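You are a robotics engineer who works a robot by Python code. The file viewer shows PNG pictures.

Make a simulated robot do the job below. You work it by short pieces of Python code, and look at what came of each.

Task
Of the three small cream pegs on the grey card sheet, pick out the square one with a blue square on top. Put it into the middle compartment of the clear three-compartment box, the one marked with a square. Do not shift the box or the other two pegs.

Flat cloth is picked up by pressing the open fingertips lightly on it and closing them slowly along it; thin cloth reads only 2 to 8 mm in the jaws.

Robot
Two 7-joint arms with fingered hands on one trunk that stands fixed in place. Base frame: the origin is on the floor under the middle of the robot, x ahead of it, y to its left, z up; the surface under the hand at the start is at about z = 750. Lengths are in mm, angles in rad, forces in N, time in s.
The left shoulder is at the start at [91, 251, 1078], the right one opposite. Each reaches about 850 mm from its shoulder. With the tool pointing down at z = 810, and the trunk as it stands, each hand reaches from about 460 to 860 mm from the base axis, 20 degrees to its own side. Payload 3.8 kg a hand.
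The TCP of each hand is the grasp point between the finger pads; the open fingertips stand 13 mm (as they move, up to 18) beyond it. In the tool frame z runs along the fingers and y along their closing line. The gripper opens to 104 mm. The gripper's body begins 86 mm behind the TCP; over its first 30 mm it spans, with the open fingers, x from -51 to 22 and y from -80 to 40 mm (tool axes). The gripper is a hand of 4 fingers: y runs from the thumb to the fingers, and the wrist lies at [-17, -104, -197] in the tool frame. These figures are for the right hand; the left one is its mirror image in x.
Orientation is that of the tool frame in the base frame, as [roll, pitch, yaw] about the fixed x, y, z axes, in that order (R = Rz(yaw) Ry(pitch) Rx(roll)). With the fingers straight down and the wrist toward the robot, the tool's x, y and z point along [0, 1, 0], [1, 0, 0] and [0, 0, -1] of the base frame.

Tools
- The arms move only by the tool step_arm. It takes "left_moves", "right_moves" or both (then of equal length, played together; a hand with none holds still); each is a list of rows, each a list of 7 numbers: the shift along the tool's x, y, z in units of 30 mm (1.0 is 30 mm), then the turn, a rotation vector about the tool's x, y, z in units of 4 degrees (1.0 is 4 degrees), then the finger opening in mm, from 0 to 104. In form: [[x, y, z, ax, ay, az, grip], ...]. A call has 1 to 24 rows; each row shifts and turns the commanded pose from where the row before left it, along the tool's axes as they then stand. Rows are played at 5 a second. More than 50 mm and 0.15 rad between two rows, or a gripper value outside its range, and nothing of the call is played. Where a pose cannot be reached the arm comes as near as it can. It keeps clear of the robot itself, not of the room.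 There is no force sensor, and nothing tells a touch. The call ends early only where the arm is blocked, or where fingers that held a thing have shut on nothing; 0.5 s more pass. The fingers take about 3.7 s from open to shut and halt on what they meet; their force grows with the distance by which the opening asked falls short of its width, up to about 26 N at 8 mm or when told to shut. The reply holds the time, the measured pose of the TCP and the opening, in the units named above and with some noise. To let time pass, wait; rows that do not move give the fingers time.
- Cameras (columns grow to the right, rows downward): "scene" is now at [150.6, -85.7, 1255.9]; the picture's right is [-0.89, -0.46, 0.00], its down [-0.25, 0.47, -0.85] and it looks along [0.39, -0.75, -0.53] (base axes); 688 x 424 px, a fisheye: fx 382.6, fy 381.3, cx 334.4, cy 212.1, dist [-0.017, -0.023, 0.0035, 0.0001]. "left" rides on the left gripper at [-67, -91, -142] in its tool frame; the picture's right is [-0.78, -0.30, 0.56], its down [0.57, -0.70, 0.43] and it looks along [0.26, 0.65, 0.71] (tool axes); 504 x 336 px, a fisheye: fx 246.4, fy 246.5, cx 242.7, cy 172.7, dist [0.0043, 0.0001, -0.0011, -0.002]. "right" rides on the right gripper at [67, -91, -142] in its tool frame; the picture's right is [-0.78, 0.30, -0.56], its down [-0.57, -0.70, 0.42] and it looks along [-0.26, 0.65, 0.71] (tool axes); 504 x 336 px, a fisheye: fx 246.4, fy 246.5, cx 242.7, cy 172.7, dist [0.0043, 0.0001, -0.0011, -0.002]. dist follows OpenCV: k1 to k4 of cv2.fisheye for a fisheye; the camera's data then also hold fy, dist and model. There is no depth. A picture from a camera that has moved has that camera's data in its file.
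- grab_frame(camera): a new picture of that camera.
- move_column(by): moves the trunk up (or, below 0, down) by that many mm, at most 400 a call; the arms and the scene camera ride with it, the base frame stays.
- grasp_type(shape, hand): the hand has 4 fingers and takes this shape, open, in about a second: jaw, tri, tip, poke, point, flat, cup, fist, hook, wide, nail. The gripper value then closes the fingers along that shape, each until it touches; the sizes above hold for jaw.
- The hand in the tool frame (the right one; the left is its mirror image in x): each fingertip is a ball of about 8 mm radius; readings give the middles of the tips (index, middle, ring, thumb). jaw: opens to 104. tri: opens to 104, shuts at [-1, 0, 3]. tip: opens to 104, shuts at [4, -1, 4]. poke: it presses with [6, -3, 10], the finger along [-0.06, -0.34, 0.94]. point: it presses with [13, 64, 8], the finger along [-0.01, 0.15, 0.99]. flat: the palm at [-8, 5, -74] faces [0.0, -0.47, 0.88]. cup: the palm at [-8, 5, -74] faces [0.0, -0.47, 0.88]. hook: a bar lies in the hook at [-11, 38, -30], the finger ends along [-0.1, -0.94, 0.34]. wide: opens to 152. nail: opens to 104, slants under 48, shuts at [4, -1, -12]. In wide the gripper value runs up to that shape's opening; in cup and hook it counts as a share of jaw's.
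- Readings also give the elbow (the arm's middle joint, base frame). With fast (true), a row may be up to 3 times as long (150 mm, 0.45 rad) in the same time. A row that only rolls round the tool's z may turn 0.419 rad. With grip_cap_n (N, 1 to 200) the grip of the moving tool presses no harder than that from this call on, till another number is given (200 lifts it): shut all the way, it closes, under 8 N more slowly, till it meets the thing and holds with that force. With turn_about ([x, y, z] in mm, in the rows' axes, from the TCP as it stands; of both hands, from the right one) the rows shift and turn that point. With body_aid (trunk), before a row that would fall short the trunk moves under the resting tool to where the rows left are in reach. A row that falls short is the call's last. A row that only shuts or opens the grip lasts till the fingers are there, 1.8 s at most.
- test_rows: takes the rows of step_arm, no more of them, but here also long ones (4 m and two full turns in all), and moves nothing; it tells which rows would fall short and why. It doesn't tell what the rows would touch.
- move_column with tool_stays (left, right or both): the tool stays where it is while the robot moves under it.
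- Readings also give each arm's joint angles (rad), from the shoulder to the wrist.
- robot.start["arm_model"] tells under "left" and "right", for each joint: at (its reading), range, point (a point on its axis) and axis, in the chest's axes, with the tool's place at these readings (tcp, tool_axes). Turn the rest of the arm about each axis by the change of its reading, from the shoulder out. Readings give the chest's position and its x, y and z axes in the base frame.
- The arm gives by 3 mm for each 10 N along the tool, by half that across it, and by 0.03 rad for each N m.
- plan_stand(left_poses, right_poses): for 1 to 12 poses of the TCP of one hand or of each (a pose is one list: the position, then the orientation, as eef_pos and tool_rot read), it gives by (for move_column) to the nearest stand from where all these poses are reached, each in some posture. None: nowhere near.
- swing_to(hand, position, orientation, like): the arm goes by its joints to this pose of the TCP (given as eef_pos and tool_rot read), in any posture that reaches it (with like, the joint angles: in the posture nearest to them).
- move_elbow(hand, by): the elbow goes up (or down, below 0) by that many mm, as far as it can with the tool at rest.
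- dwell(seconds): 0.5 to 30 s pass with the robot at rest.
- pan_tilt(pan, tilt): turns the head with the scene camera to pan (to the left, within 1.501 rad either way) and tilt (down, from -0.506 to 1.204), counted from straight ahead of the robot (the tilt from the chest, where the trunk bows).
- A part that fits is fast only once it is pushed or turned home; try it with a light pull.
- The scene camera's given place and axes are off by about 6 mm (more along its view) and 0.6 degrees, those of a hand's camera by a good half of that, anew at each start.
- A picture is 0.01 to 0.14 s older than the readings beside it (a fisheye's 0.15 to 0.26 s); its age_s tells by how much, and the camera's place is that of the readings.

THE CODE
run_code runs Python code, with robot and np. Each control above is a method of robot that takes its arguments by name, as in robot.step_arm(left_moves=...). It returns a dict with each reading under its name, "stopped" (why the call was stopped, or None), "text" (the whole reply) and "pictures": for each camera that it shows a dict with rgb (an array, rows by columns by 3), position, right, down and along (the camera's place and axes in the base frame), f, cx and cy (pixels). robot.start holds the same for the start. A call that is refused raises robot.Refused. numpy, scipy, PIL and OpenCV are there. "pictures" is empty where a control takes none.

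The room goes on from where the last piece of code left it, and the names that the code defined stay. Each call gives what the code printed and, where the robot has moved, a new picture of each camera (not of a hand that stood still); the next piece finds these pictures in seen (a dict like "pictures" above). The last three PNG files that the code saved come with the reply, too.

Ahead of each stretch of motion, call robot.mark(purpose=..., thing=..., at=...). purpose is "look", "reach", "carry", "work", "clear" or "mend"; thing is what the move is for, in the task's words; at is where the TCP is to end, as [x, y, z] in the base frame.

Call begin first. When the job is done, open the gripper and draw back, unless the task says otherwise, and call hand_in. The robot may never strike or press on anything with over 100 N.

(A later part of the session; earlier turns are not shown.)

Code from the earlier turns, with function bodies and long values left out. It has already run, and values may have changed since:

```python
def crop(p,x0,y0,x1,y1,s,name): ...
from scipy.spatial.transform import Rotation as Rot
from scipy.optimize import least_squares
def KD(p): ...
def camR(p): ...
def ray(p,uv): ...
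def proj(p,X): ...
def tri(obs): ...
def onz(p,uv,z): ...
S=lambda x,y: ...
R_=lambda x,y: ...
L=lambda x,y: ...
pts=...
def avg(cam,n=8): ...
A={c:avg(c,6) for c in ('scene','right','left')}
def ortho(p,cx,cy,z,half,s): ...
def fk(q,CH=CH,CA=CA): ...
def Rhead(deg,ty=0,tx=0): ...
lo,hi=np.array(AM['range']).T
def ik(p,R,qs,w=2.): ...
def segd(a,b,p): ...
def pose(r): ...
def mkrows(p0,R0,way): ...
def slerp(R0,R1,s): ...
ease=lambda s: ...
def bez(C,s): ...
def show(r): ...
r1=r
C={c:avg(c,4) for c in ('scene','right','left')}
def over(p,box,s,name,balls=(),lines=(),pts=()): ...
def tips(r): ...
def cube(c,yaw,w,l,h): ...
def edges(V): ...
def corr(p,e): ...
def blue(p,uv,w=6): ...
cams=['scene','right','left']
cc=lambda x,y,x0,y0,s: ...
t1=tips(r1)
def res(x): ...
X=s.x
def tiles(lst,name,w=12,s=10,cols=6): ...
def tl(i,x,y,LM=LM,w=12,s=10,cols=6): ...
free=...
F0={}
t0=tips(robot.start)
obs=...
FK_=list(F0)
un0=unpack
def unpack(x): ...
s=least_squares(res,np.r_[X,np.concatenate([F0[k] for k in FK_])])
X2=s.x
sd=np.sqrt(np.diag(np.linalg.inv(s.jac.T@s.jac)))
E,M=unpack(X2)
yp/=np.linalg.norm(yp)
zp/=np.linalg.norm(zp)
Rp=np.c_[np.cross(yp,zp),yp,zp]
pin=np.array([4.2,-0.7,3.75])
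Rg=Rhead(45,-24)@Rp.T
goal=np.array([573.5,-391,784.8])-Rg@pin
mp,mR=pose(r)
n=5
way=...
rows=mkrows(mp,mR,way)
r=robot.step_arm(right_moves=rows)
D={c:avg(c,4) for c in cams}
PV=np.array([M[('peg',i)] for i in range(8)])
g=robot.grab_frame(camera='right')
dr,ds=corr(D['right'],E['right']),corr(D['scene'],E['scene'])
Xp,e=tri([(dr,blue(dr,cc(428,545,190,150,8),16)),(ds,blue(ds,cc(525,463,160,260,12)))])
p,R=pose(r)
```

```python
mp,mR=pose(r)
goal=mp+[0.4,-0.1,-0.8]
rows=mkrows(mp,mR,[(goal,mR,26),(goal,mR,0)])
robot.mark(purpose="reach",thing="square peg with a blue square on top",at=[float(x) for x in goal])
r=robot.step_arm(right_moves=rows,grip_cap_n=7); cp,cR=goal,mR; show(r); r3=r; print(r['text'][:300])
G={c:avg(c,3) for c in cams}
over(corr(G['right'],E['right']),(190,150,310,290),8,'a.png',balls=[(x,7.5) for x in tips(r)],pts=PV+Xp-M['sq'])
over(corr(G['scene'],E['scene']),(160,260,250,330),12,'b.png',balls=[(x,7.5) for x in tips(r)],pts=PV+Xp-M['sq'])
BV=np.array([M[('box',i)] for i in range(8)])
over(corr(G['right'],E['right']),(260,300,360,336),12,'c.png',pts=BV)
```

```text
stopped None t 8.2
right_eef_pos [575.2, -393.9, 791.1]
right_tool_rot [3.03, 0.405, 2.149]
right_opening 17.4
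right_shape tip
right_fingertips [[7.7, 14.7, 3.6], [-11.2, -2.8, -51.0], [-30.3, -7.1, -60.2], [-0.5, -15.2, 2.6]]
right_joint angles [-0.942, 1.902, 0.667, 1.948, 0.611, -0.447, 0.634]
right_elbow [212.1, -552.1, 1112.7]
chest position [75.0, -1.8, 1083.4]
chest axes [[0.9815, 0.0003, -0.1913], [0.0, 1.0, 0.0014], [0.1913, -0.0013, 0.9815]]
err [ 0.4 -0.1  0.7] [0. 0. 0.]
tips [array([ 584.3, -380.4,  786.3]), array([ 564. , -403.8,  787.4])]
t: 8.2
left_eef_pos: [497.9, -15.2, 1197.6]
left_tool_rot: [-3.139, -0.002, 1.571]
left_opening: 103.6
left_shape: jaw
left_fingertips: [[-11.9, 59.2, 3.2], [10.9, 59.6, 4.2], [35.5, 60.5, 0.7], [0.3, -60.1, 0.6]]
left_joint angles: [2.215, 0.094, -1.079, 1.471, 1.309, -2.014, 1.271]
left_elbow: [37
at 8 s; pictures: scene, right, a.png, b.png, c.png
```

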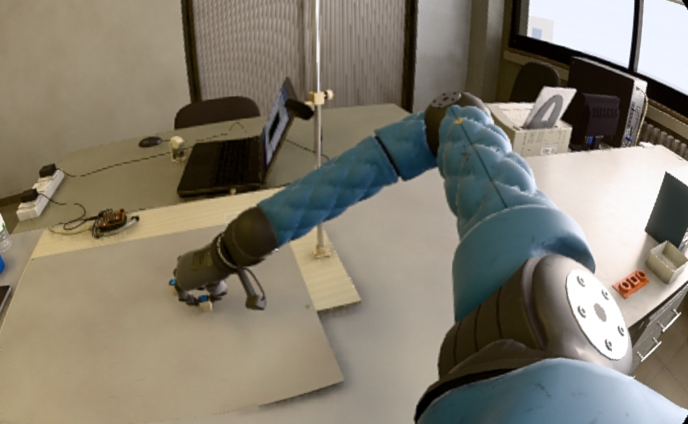

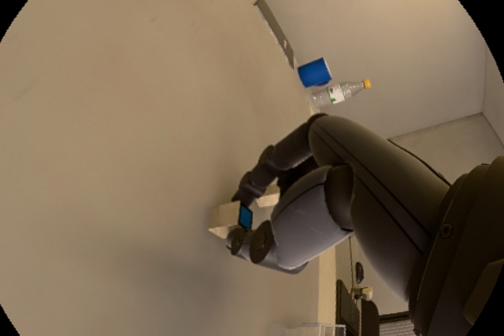

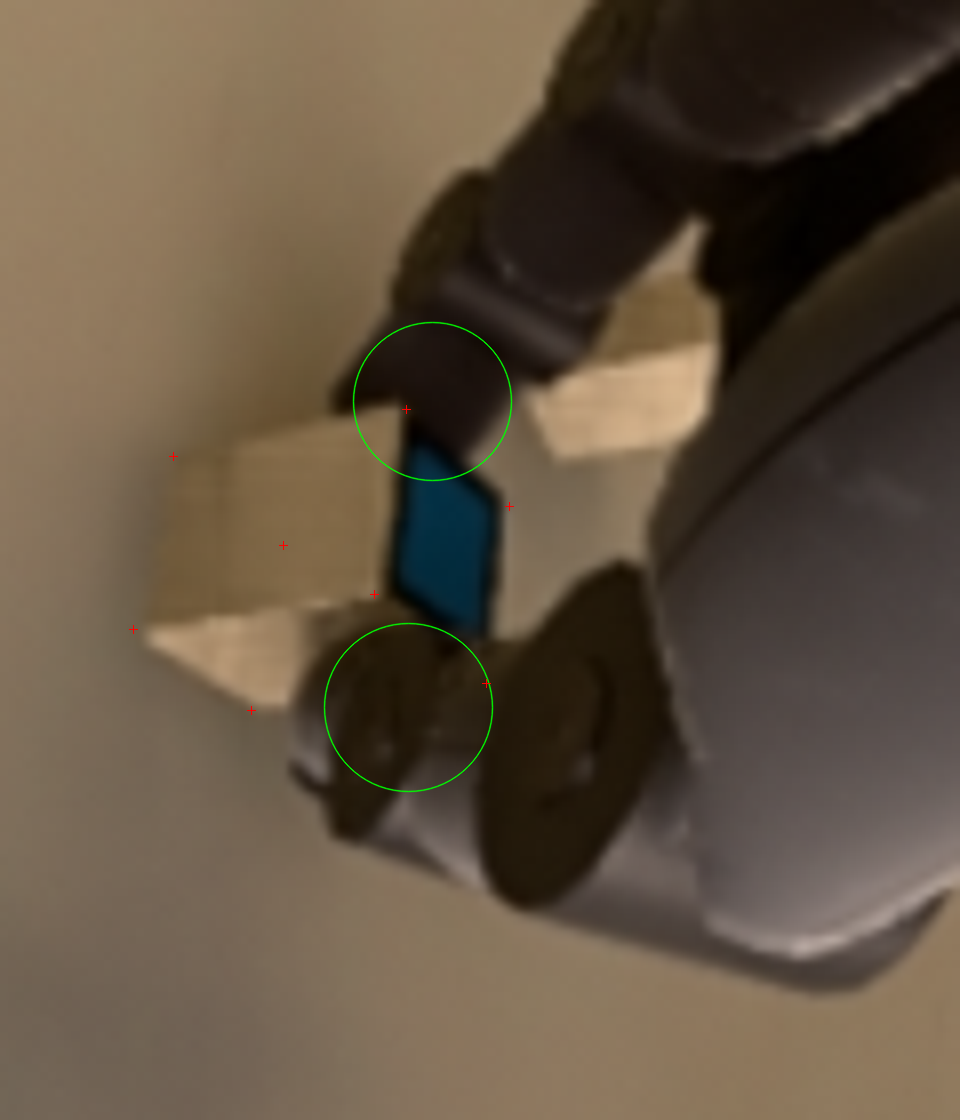

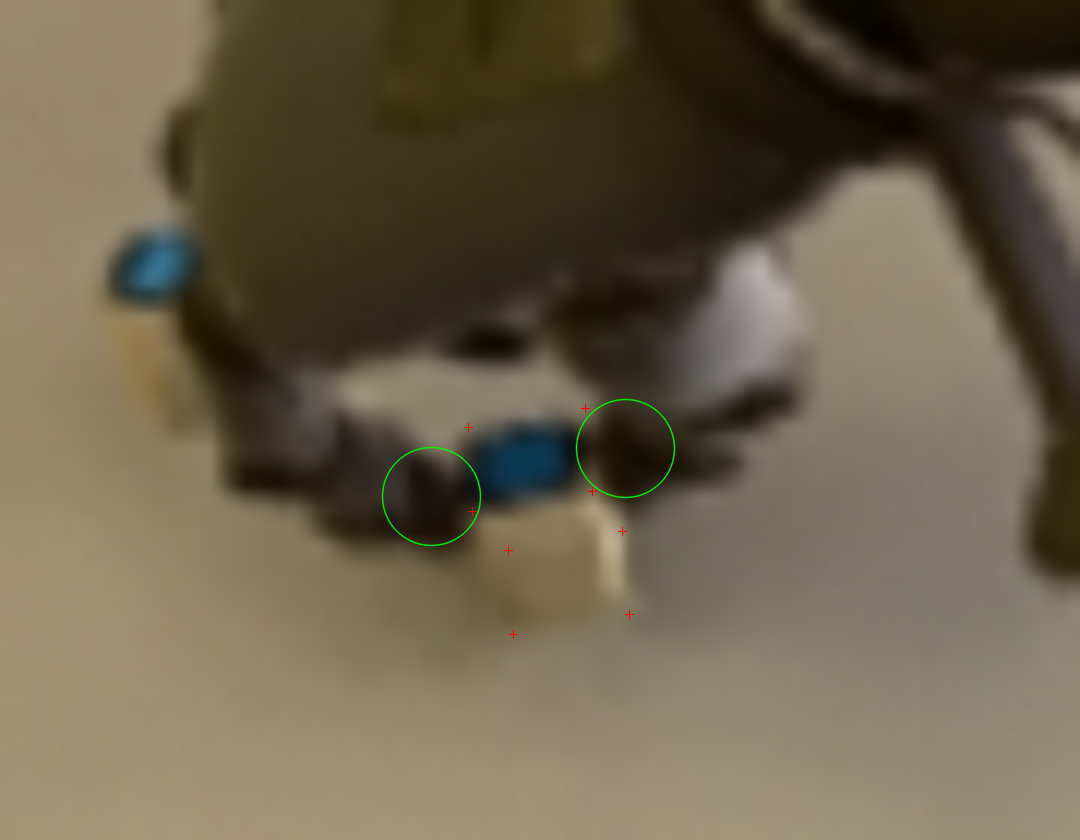

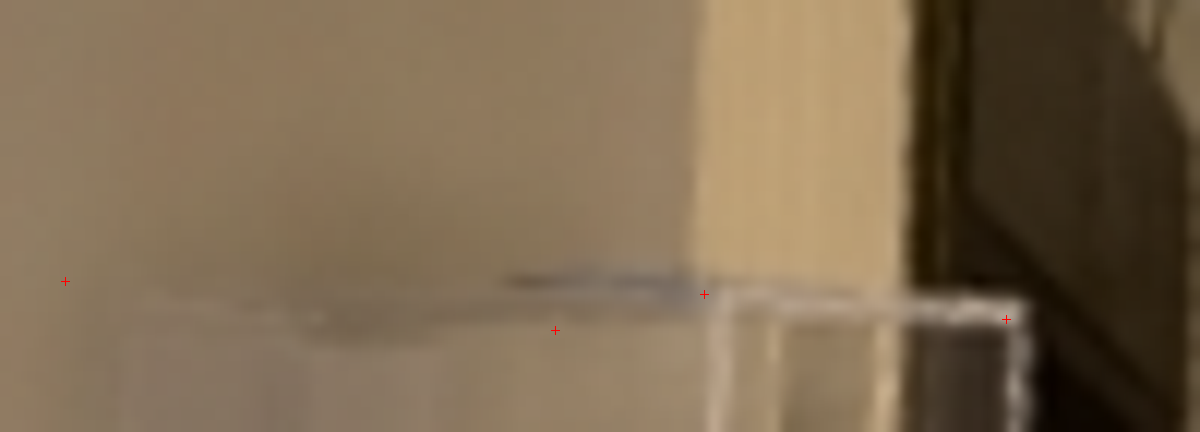

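```python
gr,gs=corr(G['right'],E['right']),corr(G['scene'],E['scene']); p,R=pose(r)
J_={}
for k,a,b in [('iDIPn',(440,250),(355,530)),('iDIP',(505,292),(358,480)),('iPIPn',(600,40),(268,478)),('iPIP',(685,85),(275,420)),('tIPn',(378,730),(700,468)),('tMCPn',(570,735),(740,410)),('itip',(412,410),(432,505)),('ttip',(375,715),(632,462))]:
    Xk,e=tri([(gr,cc(*a,190,150,8)),(gs,cc(*b,160,260,12))]); J_[k]=R.T@(Xk-p); print(k,J_[k].round(1),(Rhead(45).T@(Xk-p-R@pin)).round(1),e)
Xp2,e=tri([(gr,cc(447,540,190,150,8)),(gs,blue(gs,cc(525,463,160,260,12)))]);print(Xp2,e)
# dividers, with corrected cameras
u=np.array([np.cos(np.radians(X2[33])),np.sin(np.radians(X2[33])),0]);v=np.array([-u[1],u[0],0]);BC=X2[30:33].copy();BR=np.c_[u,v,[0,0,1]]
for k in ('d1 l','d1 r','d2 l','d2 r'):
    Xk,e=tri([(corr(o[0],E[c]),o[1]) for c,o in zip(cams,pts[k])]);print(k,(BR.T@(Xk-BC)).round(1))
def seg3(a,b,c,d):
    s=np.linspace(0,1,40)[:,None]; return np.linalg.norm((a+s*(b-a))[:,None]-(c+s*(d-c))[None],axis=2).min()
W0,W1=np.array([462,-585,1079.]),np.array([515,-628,1078.]); pole=np.array([466,-636.])
def ik_el(p,R,qs,ez):
    f=lambda q:(lambda o:np.r_[o[0]-p,200*Rot.from_matrix(o[1]@R.T).as_rotvec(),.2*(o[2][3][2]-ez),.3*(q-qs)])(fk(q))
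    s=least_squares(f,np.clip(qs,lo+.02,hi-.02),bounds=(lo,hi)); return s.x,np.linalg.norm(s.fun[:6])
qn=np.array(r['right_joint angles'])
for z in (815,850):
 for h,ty in ((20,-24),(20,-32),(5,-24),(5,-32),(-10,-24)):
  Rr=Rhead(h,ty)@Rp.T; pp=np.array([624.5,-578,z])-Rr@pin; out=[]
  for ez in (1000,1100,1200):
    q,e=ik_el(pp,Rr,qn,ez);J=fk(q)[2]
    out.append((round(e),round(min(seg3(J[i],J[i+1],W0,W1) for i in (3,4,5))),round(min(segd(J[i][:2],J[i+1][:2],pole) for i in (3,4,5)))))
  print(z,h,ty,J[5].round(),out)
```

```text
iDIPn [15.8 25.  -2.9] [ 8.9 27.2 -4.1] [array([-0.5, -0.2]), array([-0. , -0.2])]
iDIP [ 8.1 24.8 -3.7] [ 2.5 25.6 -7.9] [array([-0.3, -0.1]), array([ 0. , -0.1])]
iPIPn [ 19.1  32.7 -29.5] [ 21.5  34.6 -28. ] [array([0.3, 0.1]), array([-0. ,  0.1])]
iPIP [ 11.2  31.6 -32.5] [ 15.8  32.  -33.7] [array([0.3, 0.2]), array([-0. ,  0.1])]
tIPn [ 11.6 -30.1 -19.5] [ 20.8 -28.1 -15.3] [array([0.2, 0.1]), array([-0. ,  0.1])]
tMCPn [ 14.9 -39.9 -50.6] [ 38.  -38.  -41.4] [array([-0.4, -0.3]), array([ 0. , -0.1])]
itip [ 7.7 15.3  7.5] [-0.9 16.5  3.1] [array([-0., -0.]), array([ 0., -0.])]
ttip [  0.6 -15.9   5.8] [ -1.6 -15.6   2. ] [array([0.1, 0.1]), array([-0. ,  0.1])]
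[ 573.18044272 -391.36837828  790.23413322] [array([-0.3, -0.1]), array([ 0. , -0.1])]
d1 l [-19.6  31.   -7. ]
d1 r [-23.5 -31.7  -3.7]
d2 l [21.9 31.3 -5.4]
d2 r [ 17.2 -31.5  -2.6]
815 20 -24 [ 493. -540.  995.] [(1, 79, 91), (0, 76, 91), (0, 64, 99)]
815 20 -32 [ 484. -518.  982.] [(1, 99, 111), (0, 95, 111), (0, 84, 117)]
815 5 -24 [ 507. -508.  995.] [(1, 88, 115), (0, 86, 116), (0, 85, 131)]
815 5 -32 [ 505. -483.  982.] [(1, 104, 133), (0, 102, 133), (0, 105, 148)]
815 -10 -24 [ 529. -480.  995.] [(1, 94, 132), (0, 93, 133), (0, 108, 157)]
850 20 -24 [ 493. -540. 1030.] [(1, 57, 91), (0, 55, 91), (0, 50, 97)]
850 20 -32 [ 484. -518. 1017.] [(1, 79, 111), (0, 78, 111), (0, 72, 117)]
850 5 -24 [ 507. -508. 1030.] [(1, 73, 115), (0, 72, 115), (0, 75, 126)]
850 5 -32 [ 505. -483. 1017.] [(1, 93, 133), (0, 92, 133), (0, 95, 146)]
850 -10 -24 [ 529. -480. 1030.] [(1, 85, 131), (0, 85, 132), (0, 99, 149)]
at 8 s; pictures: none, as the robot has not moved
```

```python
def spheres(op=0):
    S_=[]
    for sg,ch in ((1,[((7.5,15.5,5.5),7.8),((8,24.8,-5),8.5),((10.5,32,-31),10)]),(-1,[((0.3,-16,4.5),8.2),((2,-29.5,-16),9.5),((3,-39,-49),12)])):
        for (a,ra),(b,rb) in zip(ch,ch[1:]):
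            for s in np.linspace(0,1,9):
                c=np.array(a)*(1-s)+np.array(b)*s; c[1]+=sg*op*(1+(c[2]-4)/90); S_.append([*c,ra*(1-s)+rb*s])
        for dx in (-3.5,3.5):
            c=np.array(ch[1][0],float)+[dx,sg*op*.85,0]; S_.append([*c,ch[1][1]])
    return np.array(S_)
DIV=(-21.3,20.5); HW=31.6; DZ=-4.
def clear(Pb,rad):
    d=[]
    for x in DIV: d.append(np.hypot(np.maximum(abs(Pb[:,0]-x)-.8,0),np.maximum(Pb[:,2]-DZ,0)))
    for y in (-HW,HW): d.append(np.hypot(np.maximum(abs(Pb[:,1]-y)-.9,0),np.maximum(Pb[:,2],0)))
    return np.min(np.array(d)-rad,axis=1)
SP=np.vstack([spheres(0),spheres(4)])
for ty in (-24,-32,-38):
  for h in (-43,-20,0,10,20,30):
    Rr=Rhead(h,ty)@Rp.T; Q=(SP[:,:3]-pin)@Rr.T@BR; best=(99,)
    for dx in np.arange(-4,4.1,1):
      for dy in np.arange(-6,6.1,1):
        z=14
        while z>-12 and clear(Q+[dx,dy,z-.5],SP[:,3]).min()>=2: z-=.5
        if z+.01*np.hypot(dx,dy)<best[0]: best=(z+.01*np.hypot(dx,dy),dx,dy)
    print(ty,h,np.round(best,1))
```

```text
-24 -43 [7. 2. 0.]
-24 -20 [7. 1. 0.]
-24 0 [6. 0. 0.]
-24 10 [ 4. -1.  0.]
-24 20 [ 2.  0. -1.]
-24 30 [3.5 0.  0. ]
-32 -43 [7. 2. 0.]
-32 -20 [7. 0. 0.]
-32 0 [6. 0. 0.]
-32 10 [ 4. -1.  0.]
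-32 20 [ 3.  0. -1.]
-32 30 [3.5 0.  0. ]
-38 -43 [7. 2. 0.]
-38 -20 [7. 0. 0.]
-38 0 [6. 0. 0.]
-38 10 [4. 0. 0.]
-38 20 [ 3.5  0.  -2. ]
-38 30 [4. 0. 0.]
at 8 s; pictures: none, as the robot has not moved
```

```python
mp,mR=pose(r); s0=mp+mR@pin
Rr=Rhead(3,-27)@Rp.T; hov=np.array([BC[0]-1,BC[1]+1,847.]); n=14
way=[]
for i in range(1,n+1):
    s_=ease(i/n); Rk=slerp(mR,Rr,ease(np.clip((s_-.08)/.85,0,1)))
    way.append((bez([s0,[s0[0],s0[1],870],[600,-490,872],hov],s_)-Rk@pin,Rk,0))
rows=mkrows(mp,mR,way)
print(max(np.linalg.norm(x[:3])*30 for x in rows),max(np.linalg.norm(x[3:6])*4 for x in rows))
for pp,Rk,_ in way[5:]:
    out=[]
    for ez in (1050,1130,1200):
        q,e=ik_el(pp,Rk,qn,ez);J=fk(q)[2]
        out.append((round(min(seg3(J[i],J[i+1],W0,W1) for i in (3,4,5))),round(min(segd(J[i][:2],J[i+1][:2],pole) for i in (3,4,5)))))
    print((pp+Rk@pin).round(),out)
print(robot.test_rows(right_moves=rows)['text'])
```

```text
25.802123760562424 7.87310761563498
[ 584. -431.  850.] [(149, 190), (147, 190), (150, 196)]
[ 590. -452.  857.] [(144, 186), (143, 187), (147, 193)]
[ 596. -476.  861.] [(137, 180), (135, 181), (141, 188)]
[ 603. -501.  861.] [(126, 170), (125, 171), (132, 180)]
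[ 609. -525.  858.] [(115, 159), (114, 160), (121, 170)]
[ 615. -546.  855.] [(103, 147), (101, 149), (108, 159)]
[ 620. -562.  851.] [(93, 136), (91, 138), (97, 148)]
[ 622. -573.  848.] [(86, 128), (84, 130), (90, 141)]
[ 624. -577.  847.] [(84, 125), (81, 127), (87, 138)]
every row is in reach
right fingertips at the last pose, as now bent (base frame): [[639.0, -576.0, 846.0], [616.0, -565.0, 901.0], [609.0, -578.0, 917.0], [609.0, -578.0, 848.0]]
at 8 s; pictures: scene
```

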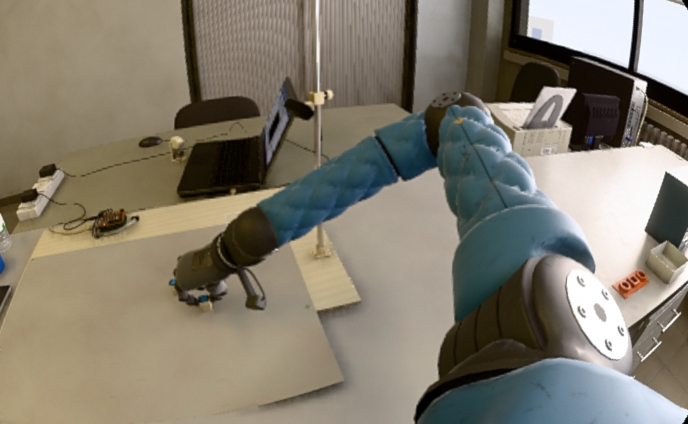

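```python
Rr=Rhead(1,-29)@Rp.T; n=15
way=[]
for i in range(1,n+1):
    s_=ease(i/n); Rk=slerp(mR,Rr,ease(np.clip((s_-.08)/.85,0,1)))
    way.append((bez([s0,[s0[0],s0[1],870],[600,-490,872],hov],s_)-Rk@pin,Rk,0))
rows=mkrows(mp,mR,way)
robot.mark(purpose="carry",thing="square peg with a blue square on top",at=[float(x) for x in way[-1][0]])
r=robot.step_arm(right_moves=rows); cp,cR=way[-1][:2]; show(r); r4=r
H={c:avg(c,5) for c in cams}
def boxlines(BC,BR,L=128,W=63.3,DIV=DIV,DZ=DZ):
    f=lambda *a:BC+BR@np.array(a,float)
    return [(f(-L/2,y,0),f(L/2,y,0)) for y in (-W/2,W/2)]+[(f(x,-W/2,0),f(x,W/2,0)) for x in (-L/2,L/2)]+[(f(x,-W/2,DZ),f(x,W/2,DZ)) for x in DIV]
BL=boxlines(BC,BR); BP=[a for l in BL for a in l]
over(corr(H['right'],E['right']),(110,130,310,310),6,'a.png',pts=BP)
over(corr(H['scene'],E['scene']),(200,180,290,275),11,'b.png',pts=BP)
over(corr(H['left'],E['left']),(444,55,504,125),14,'c.png',pts=BP)
J=fk(np.array(r['right_joint angles']),np.array(r['chest position']),np.array(r['chest axes']).T)[2]
print(min(seg3(J[i],J[i+1],W0,W1) for i in (3,4,5)))
```

```text
stopped None t 11.5
right_eef_pos [622.7, -578.3, 853.2]
right_tool_rot [3.011, 0.487, 1.358]
right_opening 17.0
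right_shape tip
right_fingertips [[7.7, 13.8, 4.2], [-11.5, -2.0, -56.3], [-30.0, -4.9, -65.0], [-0.6, -15.0, 1.8]]
right_joint angles [-0.843, 2.023, 0.637, 1.576, 0.787, -0.833, 0.92]
right_elbow [239.9, -533.1, 1141.9]
chest position [74.5, -1.8, 1084.1]
chest axes [[0.9815, 0.0003, -0.1915], [0.0, 1.0, 0.0016], [0.1915, -0.0016, 0.9815]]
err [-0.6  0.6  0.9] [0.35 0.14 0.14]
tips [array([ 637.8, -575.7,  847.5]), array([ 607.9, -577.4,  850.2])]
88.57617907540688
at 12 s; pictures: scene, right, a.png, b.png, c.png
```

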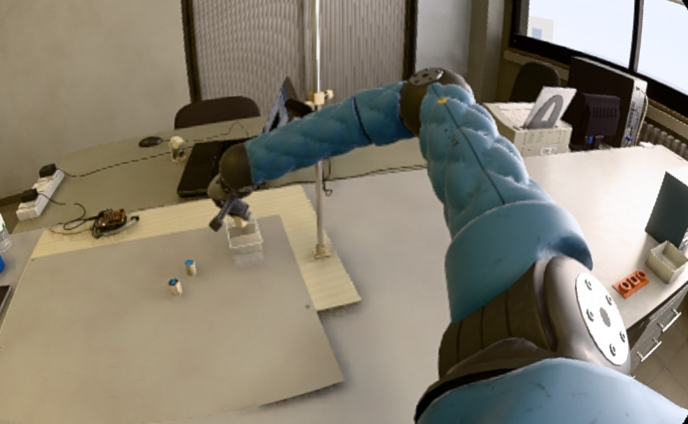

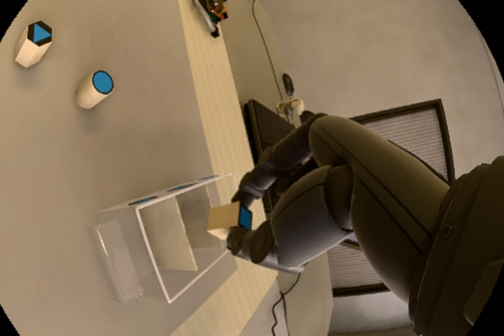

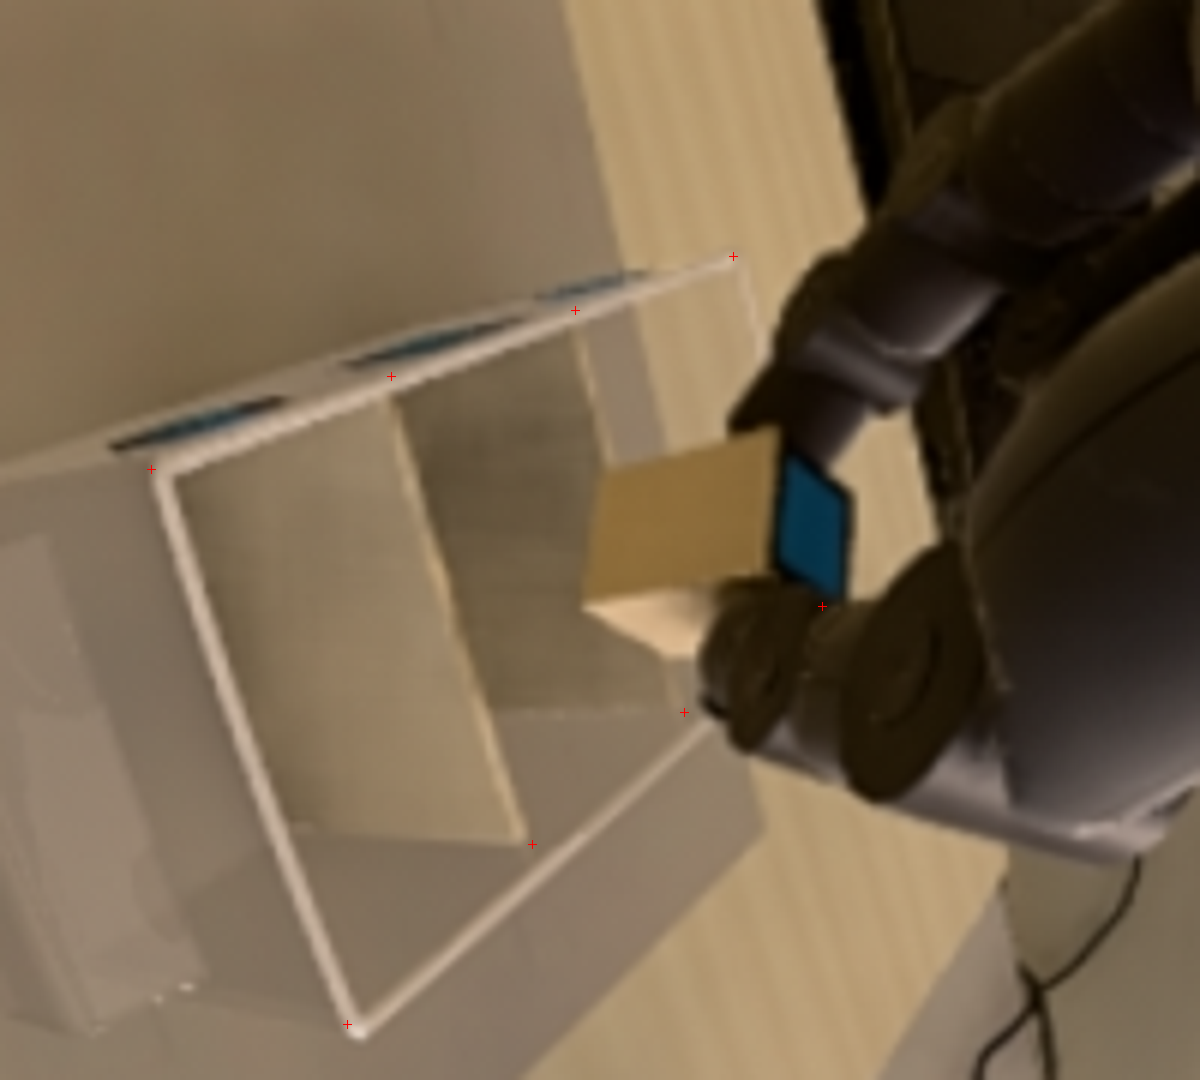

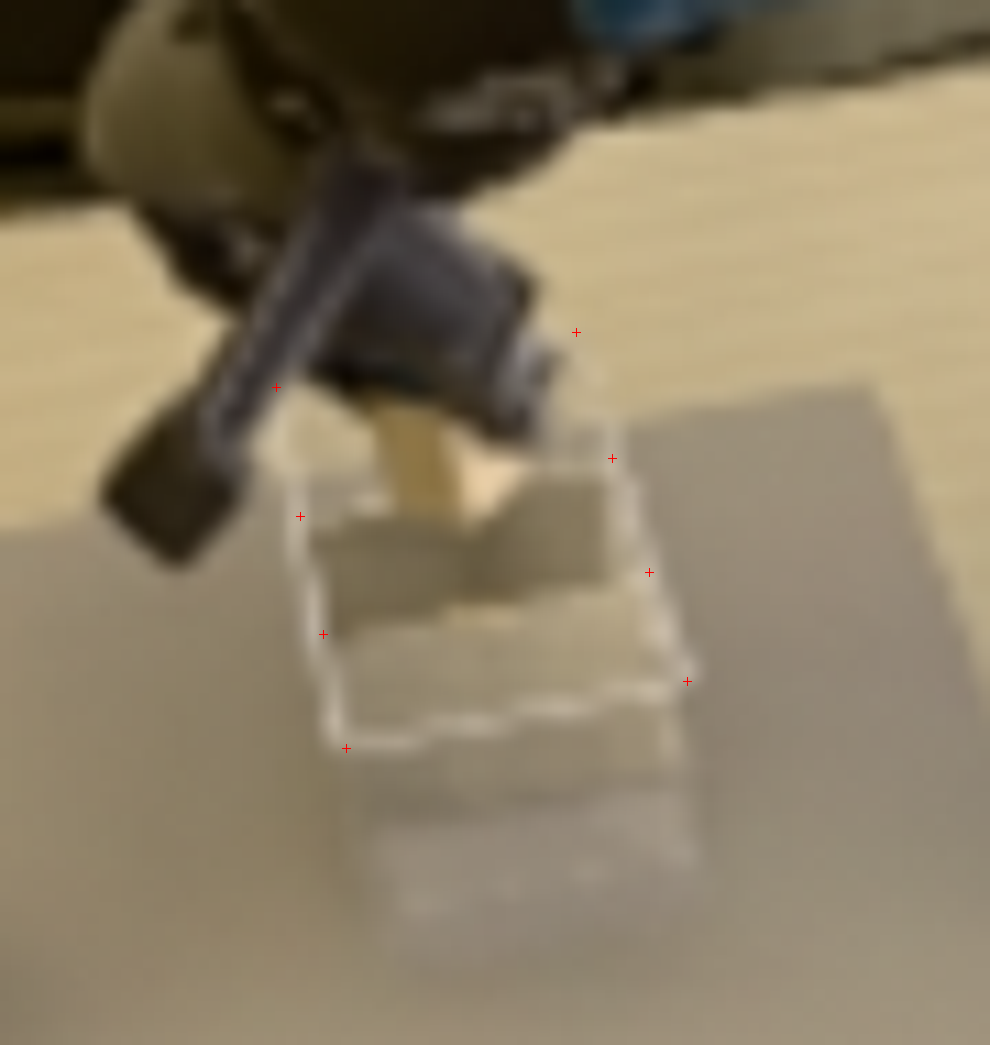

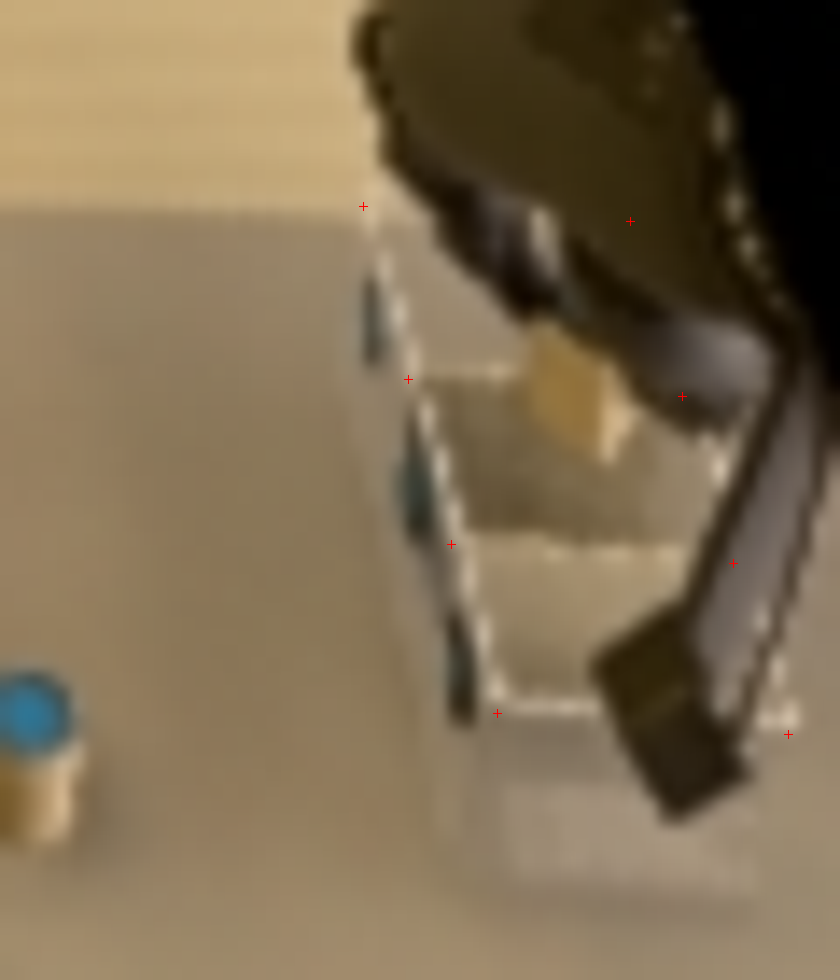

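```python
hr,hs,hl=[corr(H[c],E[c]) for c in ('right','scene','left')]
a_=lambda x,y:cc(x,y,110,130,6); b_=lambda x,y:cc(x,y,200,180,11); c_=lambda x,y:cc(x,y,444,55,14)
def ld(p,A_,B_,uv):
    o,d=ray(p,uv); n_=np.cross(A_-o,B_-o); return n_@d/np.linalg.norm(n_)*p['f']
def rb(x):
    Rb=Rot.from_euler('z',x[3],degrees=True).as_matrix(); f=lambda *a:x[:3]+Rb@np.array(a,float); L_,W_,d,dz=x[4]/2,x[5]/2,x[6],x[7]
    o=[]
    for p,X_,uv,s in [(hr,f(-L_,W_,0),a_(162,474),.5),(hr,f(-L_,-W_,0),a_(360,1030),.5),(hr,f(L_,W_,0),a_(737,259),.5),(hr,f(-d,-W_+1,dz),a_(521,843),.8),
       (hs,f(-L_,W_,0),b_(338,745),.6),(hs,f(-L_,-W_,0),b_(690,682),.6),(hl,f(-L_,W_,0),c_(495,703),.6),(hl,f(-L_,-W_,0),c_(792,722),.6),
       (gr,f(-L_,W_,0),cc(720,295,260,300,12),1.),(gr,f(L_,W_,0),cc(1020,312,260,300,12),1.)]:
        o+=list((proj(p,X_)[0]-uv)/s)
    o+=[ld(hr,f(-L_,-W_,0),f(L_,-W_,0),a_(708,722))/.5,ld(hr,f(-d,-W_,dz),f(-d,W_,dz),a_(393,402))/.5,ld(hr,f(d,-W_,dz),f(d,W_,dz),a_(578,335))/.5,ld(hr,f(d,-W_,dz),f(d,W_,dz),a_(608,465))/.5]
    return np.r_[o,(x[:3]-BC)/2.5,(x[4]-128)/1.2,(x[5]-63.3)/.8]
s=least_squares(rb,np.r_[BC,-43,128,63.3,21,-4]);xb=s.x;print(xb.round(1),np.sqrt(np.diag(np.linalg.inv(s.jac.T@s.jac))).round(1),s.fun.round(1))
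print('pegs',[tri([(hr,blue(hr,proj(hr,M[k])[0],18)),(hs,blue(hs,proj(hs,M[k])[0])),(hl,blue(hl,proj(hl,M[k])[0]))])[0].round(1) for k in ('hex','rnd')],M['hex'],M['rnd'])
U=cube([0,0,13.5],0,18.5,18.5,27)
def rp(x):
    Vv=x[:3]+U@Rot.from_rotvec(np.radians(x[3:])).as_matrix().T; o=[]
    for p,i,uv,s in [(hr,0,a_(783,428),.5),(hr,1,a_(854,495),.5),(hr,3,a_(772,578),.5),(hr,4,a_(603,472),.5),(hr,7,a_(582,607),.5),(hr,6,a_(665,657),.5),(hs,4,b_(400,515),.8),(hs,7,b_(472,527),.8),(hs,6,b_(527,465),.8),(hl,7,c_(612,462),.8)]:
        o+=list((proj(p,Vv[i])[0]-uv)/s)
    return np.array(o)
s=least_squares(rp,np.r_[623,-577,838,0,0,0.]);xp=s.x;print(xp.round(1),np.sqrt(np.diag(np.linalg.inv(s.jac.T@s.jac))).round(1),s.fun.round(1))
p,R=pose(r);print('pin',p+R@pin,'cam in tool',R.T@(H['right']['position']-p))
```

```text
[ 624.  -578.5  816.7  -43.1  127.3   63.6   21.1   -6.4] [0.5 0.7 0.6 0.2 0.9 0.4 0.4 0.4] [-0.  -0.6 -0.5 -0.1  0.5 -0.3  0.9 -0.3  1.5 -0.5  0.1 -1.1  0.6  0.6  0.1  0.8 -0.2  0.5 -0.4  0.9 -0.   0.5  0.7 -0.7 -0.2 -0.2  0.4 -0.6  0.4]
pegs [array([ 657.9, -393.4,  790.1]), array([ 673.3, -453.6,  789.9])] [ 656.59635143 -391.81357698  790.70036387] [ 672.13960167 -451.54030448  790.34534872]
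[ 622.6 -575.5  840.1   -2.1    2.8    4.5] [0.8 1.2 0.9 0.8 0.7 0.9] [-0.1  1.3  0.5  0.   0.2 -0.8 -1.1 -0.1 -0.1 -0.3  0.6 -0.2 -0.2 -1.2  0.5 -0.6  0.3  0.4 -0.7  1.3]
pin [ 622.90634285 -576.37098479  847.86813138] cam in tool [  68.04433165  -89.80251789 -140.4652509 ]
at 12 s; pictures: none, as the robot has not moved
```

```python
Rtc=pose(r3)[1].T@camR(G['right']); ptc=pose(r3)[1].T@(G['right']['position']-pose(r3)[0]); print(ptc)
def toolpose(pic):
    Rt=Rot.from_matrix(camR(pic)@Rtc.T).as_matrix(); return pic['position']-Rt@ptc,Rt
mp,mR=toolpose(H['right']); s0=mp+mR@pin; print(s0)
BC=xb[:3];BR=Rot.from_euler('z',xb[3],degrees=True).as_matrix();DIV=(-21.1,21.1);HW=31.8;DZ=-6.2
for dh in (0,6,10,14,18):
    Rr=Rot.from_euler('z',dh,degrees=True).as_matrix()@Rot.from_rotvec(np.radians([2,-2.5,0])).as_matrix()@mR
    Q=(SP[:,:3]-pin)@Rr.T@BR; best=(99,)
    for dx in np.arange(-3,3.1,.5):
      for dy in np.arange(-3,3.1,.5):
        z=10
        while z>-12 and clear(Q+[dx,dy,z-.25],SP[:,3]).min()>=1.8: z-=.25
        if z+.01*np.hypot(dx,dy)<best[0]: best=(z+.01*np.hypot(dx,dy),dx,dy)
    tg=BC+BR@[best[1],best[2],best[0]]
    q,e=ik_el(tg-Rr@pin,Rr,np.array(r['right_joint angles']),1140);J=fk(q)[2]
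    print(dh,np.round(best,1),tg.round(1),round(min(seg3(J[i],J[i+1],W0,W1) for i in (3,4,5))))
```

```text
[  67.69581851  -90.99149281 -139.13796891]
[ 624.09474827 -575.66500025  849.08907271]
0 [2.8 1.  0. ] [ 624.8 -579.2  819.4] 90
6 [2.  0.5 0. ] [ 624.4 -578.9  818.7] 87
10 [1.  0.5 0. ] [ 624.4 -578.9  817.7] 84
14 [ 0.  1. -2.] [ 623.4 -580.7  816.7] 81
18 [ 0.5  0.  -1.5] [ 623.  -579.6  817.2] 79
at 12 s; pictures: none, as the robot has not moved
```

```python
ptc=np.array([67,-90.7,-140.8]); mp,mR=toolpose(H['right']); s0=mp+mR@pin
Rr=Rot.from_euler('z',11,degrees=True).as_matrix()@Rot.from_rotvec(np.radians([2,-2.5,0])).as_matrix()@mR
tg=np.array([624.2,-579.1,817.8]); n=6
way=[]
for i in range(1,n+1):
    Rk=slerp(mR,Rr,ease(min(1,i/(n-1)))); way.append((bez([s0,tg+[0,0,15],tg],ease(i/n))-Rk@pin,Rk,0))
rows=mkrows(mp,mR,way)
robot.mark(purpose="carry",thing="square peg with a blue square on top",at=[float(x) for x in way[-1][0]])
r=robot.step_arm(right_moves=rows); cp,cR=way[-1][:2]; show(r); r5=r
I={c:avg(c,4) for c in cams}
BL=boxlines(BC,BR,127.3,63.6,DIV,DZ); BP=[a for l in BL for a in l]
over(corr(I['right'],E['right']),(140,130,340,320),6,'a.png',pts=BP)
over(corr(I['scene'],E['scene']),(200,180,290,275),11,'b.png',pts=BP)
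over(corr(I['left'],E['left']),(444,55,504,125),14,'c.png',pts=BP)
mp,mR=toolpose(I['right']);print(mp+mR@pin)
```

```text
stopped None t 13.1
right_eef_pos [624.4, -583.1, 820.6]
right_tool_rot [2.964, 0.443, 1.526]
right_opening 18.4
right_shape tip
right_fingertips [[7.7, 13.8, 4.2], [-11.5, -2.0, -56.3], [-30.0, -4.9, -65.0], [0.4, -15.8, 2.6]]
right_joint angles [-0.894, 1.941, 0.621, 1.552, 0.691, -0.565, 0.864]
right_elbow [215.8, -544.1, 1121.4]
chest position [74.4, -1.9, 1084.1]
chest axes [[0.9815, 0.0003, -0.1914], [0.0, 1.0, 0.0017], [0.1914, -0.0016, 0.9815]]
err [ 0.2 -1.8 -2.4] [-0.25 -0.06  0.25]
tips [array([ 639. , -577.5,  815.8]), array([ 609.2, -584.4,  815.6])]
[ 624.00230358 -580.875597    816.77571512]
at 13 s; pictures: scene, right, a.png, b.png, c.png
```

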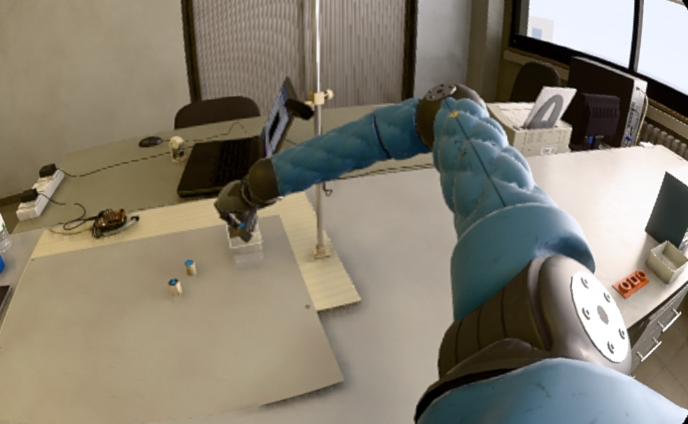

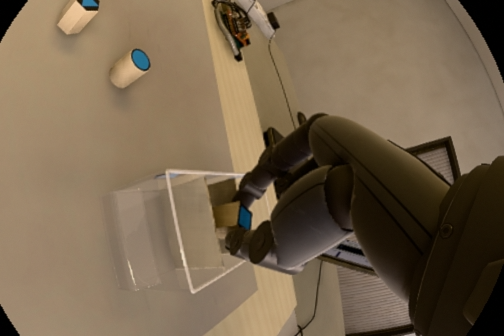

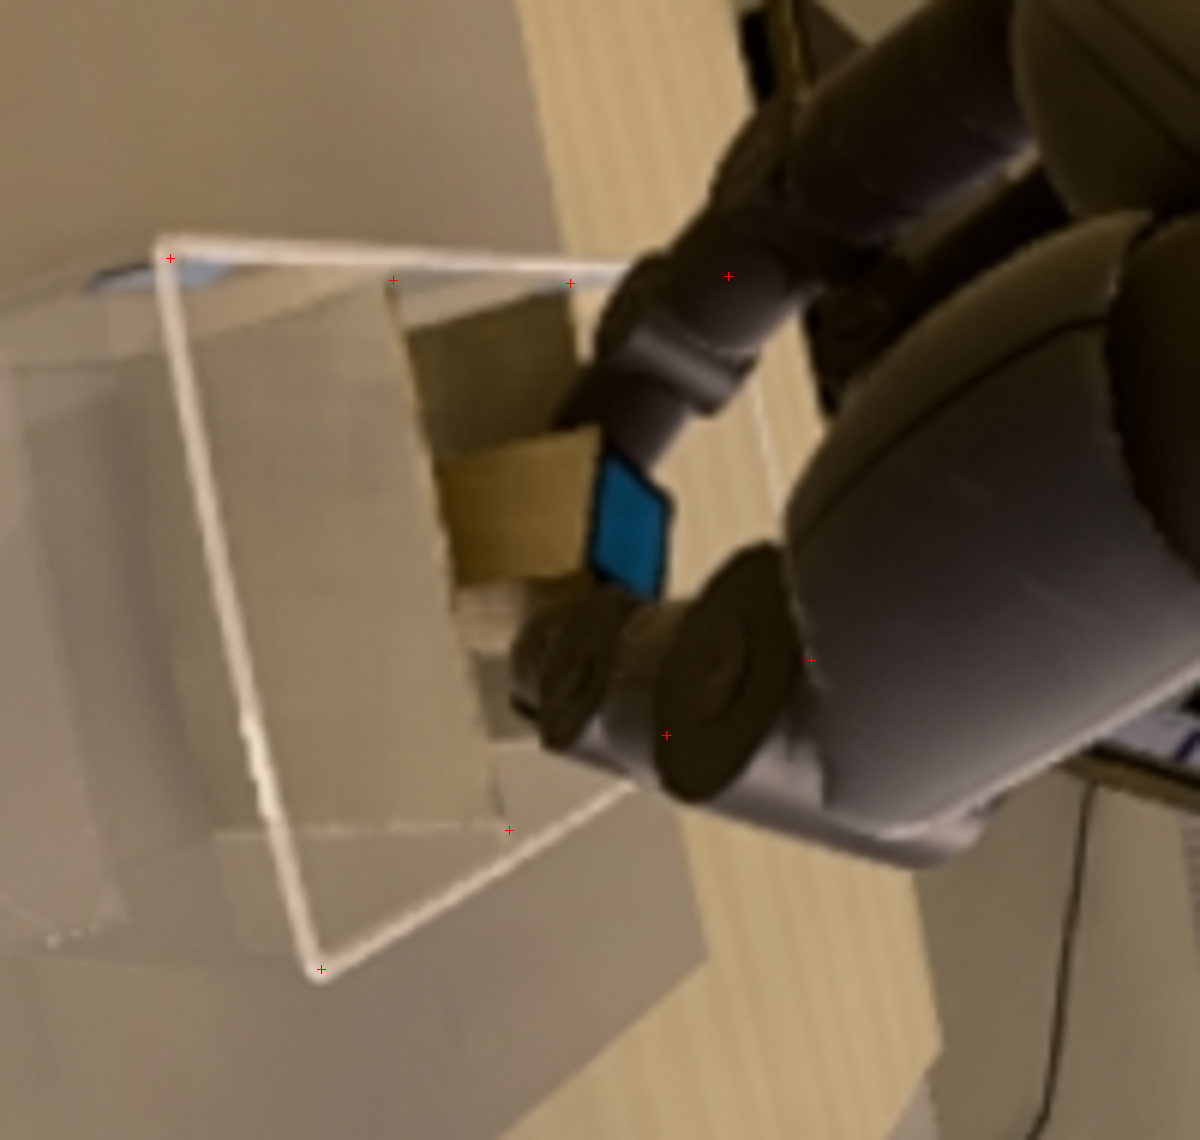

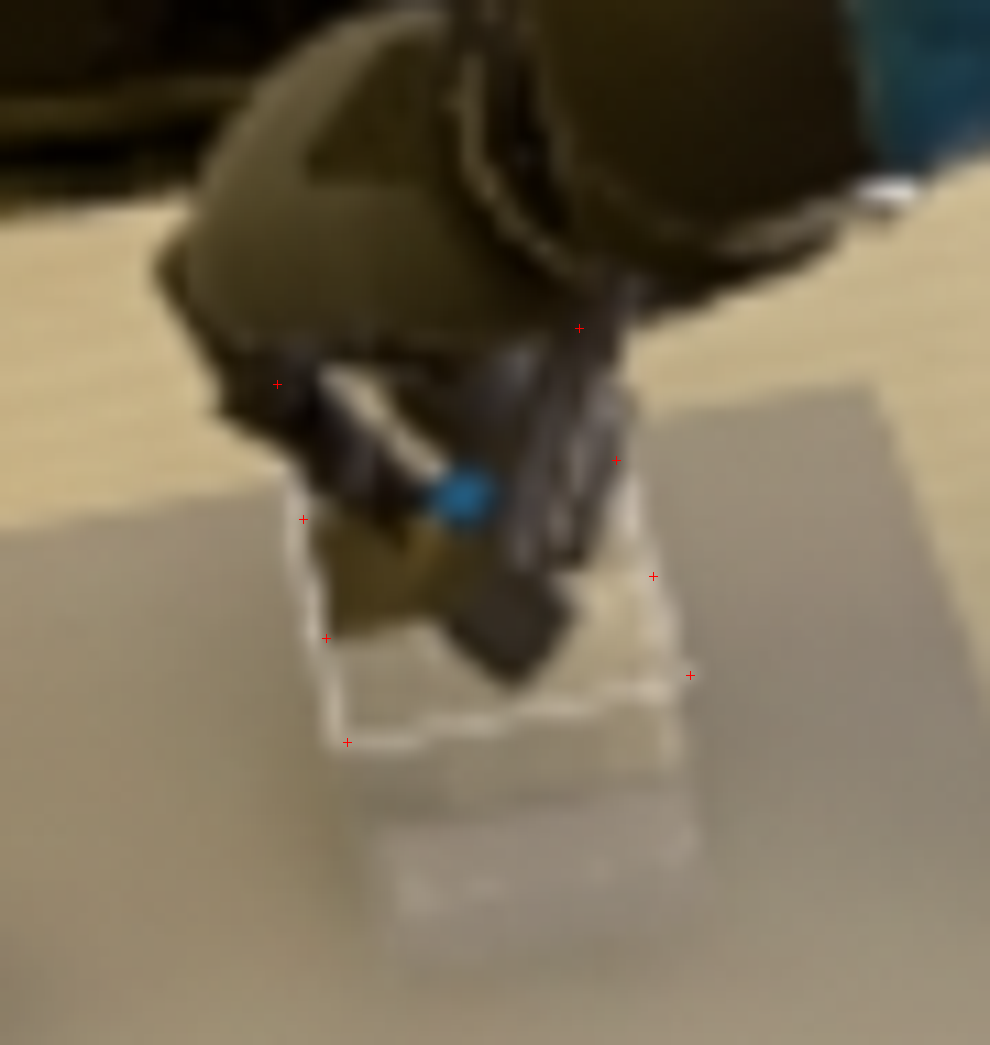

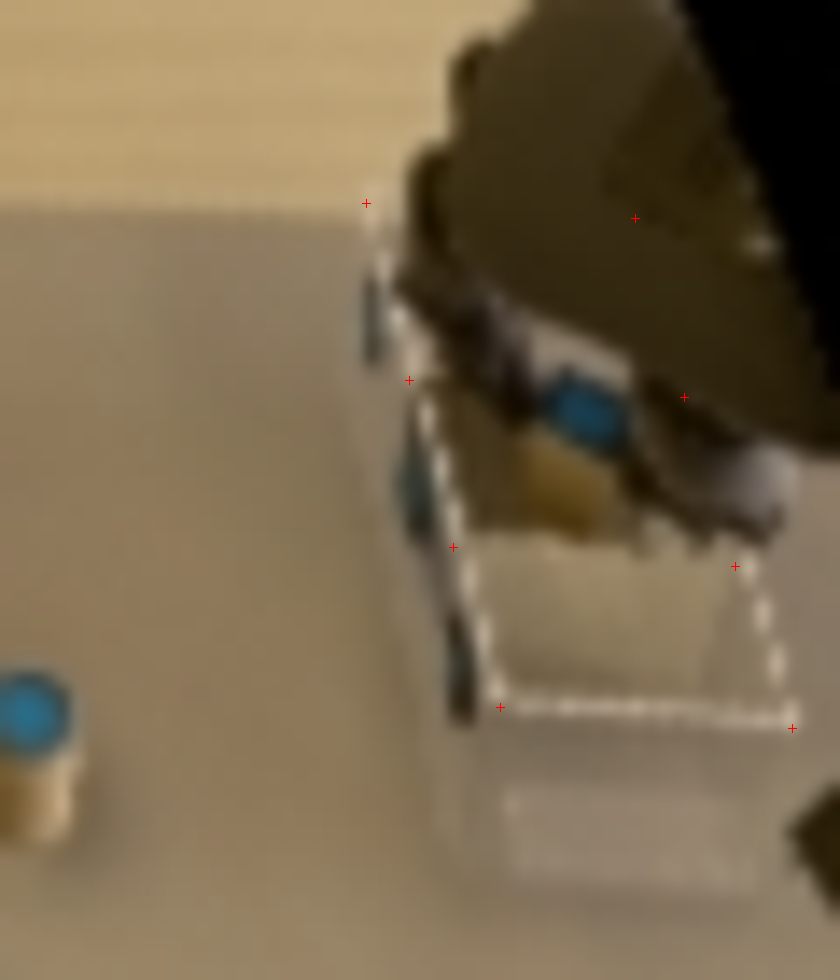

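```python
dlt=np.array([-0.2,1.2,0.6]); S3=spheres(3.2)
print(clear((mp+dlt+S3[:,:3]@mR.T-BC)@BR,S3[:,3]).round(1))
rows=mkrows(mp,mR,[(mp+dlt,mR,22),(mp+dlt,mR,22),(mp+dlt,mR,22)])
robot.mark(purpose="clear",thing="square peg with a blue square on top",at=[float(x) for x in mp+dlt])
r=robot.step_arm(right_moves=rows); cp,cR=mp+dlt,mR; show(r); r6=r
K={c:avg(c,3) for c in cams}
over(corr(K['right'],E['right']),(110,130,310,320),6,'a.png',pts=BP)
over(corr(K['scene'],E['scene']),(200,180,290,275),11,'b.png',pts=BP)
over(corr(K['left'],E['left']),(444,55,504,125),14,'c.png',pts=BP)
```

```text
[2.2 2.3 4.9 2.7]
stopped None t 13.8
right_eef_pos [622.5, -580.6, 822.4]
right_tool_rot [2.965, 0.441, 1.527]
right_opening 20.1
right_shape tip
right_fingertips [[7.7, 16.0, 4.0], [-11.5, -2.0, -56.3], [-30.0, -4.9, -65.0], [-0.5, -17.6, 1.9]]
right_joint angles [-0.888, 1.937, 0.621, 1.56, 0.689, -0.572, 0.864]
right_elbow [216.0, -545.8, 1121.9]
chest position [74.5, -1.9, 1084.1]
chest axes [[0.9815, 0.0003, -0.1915], [0.0, 1.0, 0.0016], [0.1915, -0.0016, 0.9815]]
err [-1.2  1.2 -0.2] [0.01 0.19 0.09]
tips [array([ 639.2, -574.8,  818.1]), array([ 605.4, -582.4,  818.1])]
at 14 s; pictures: scene, a.png, b.png, c.png
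```

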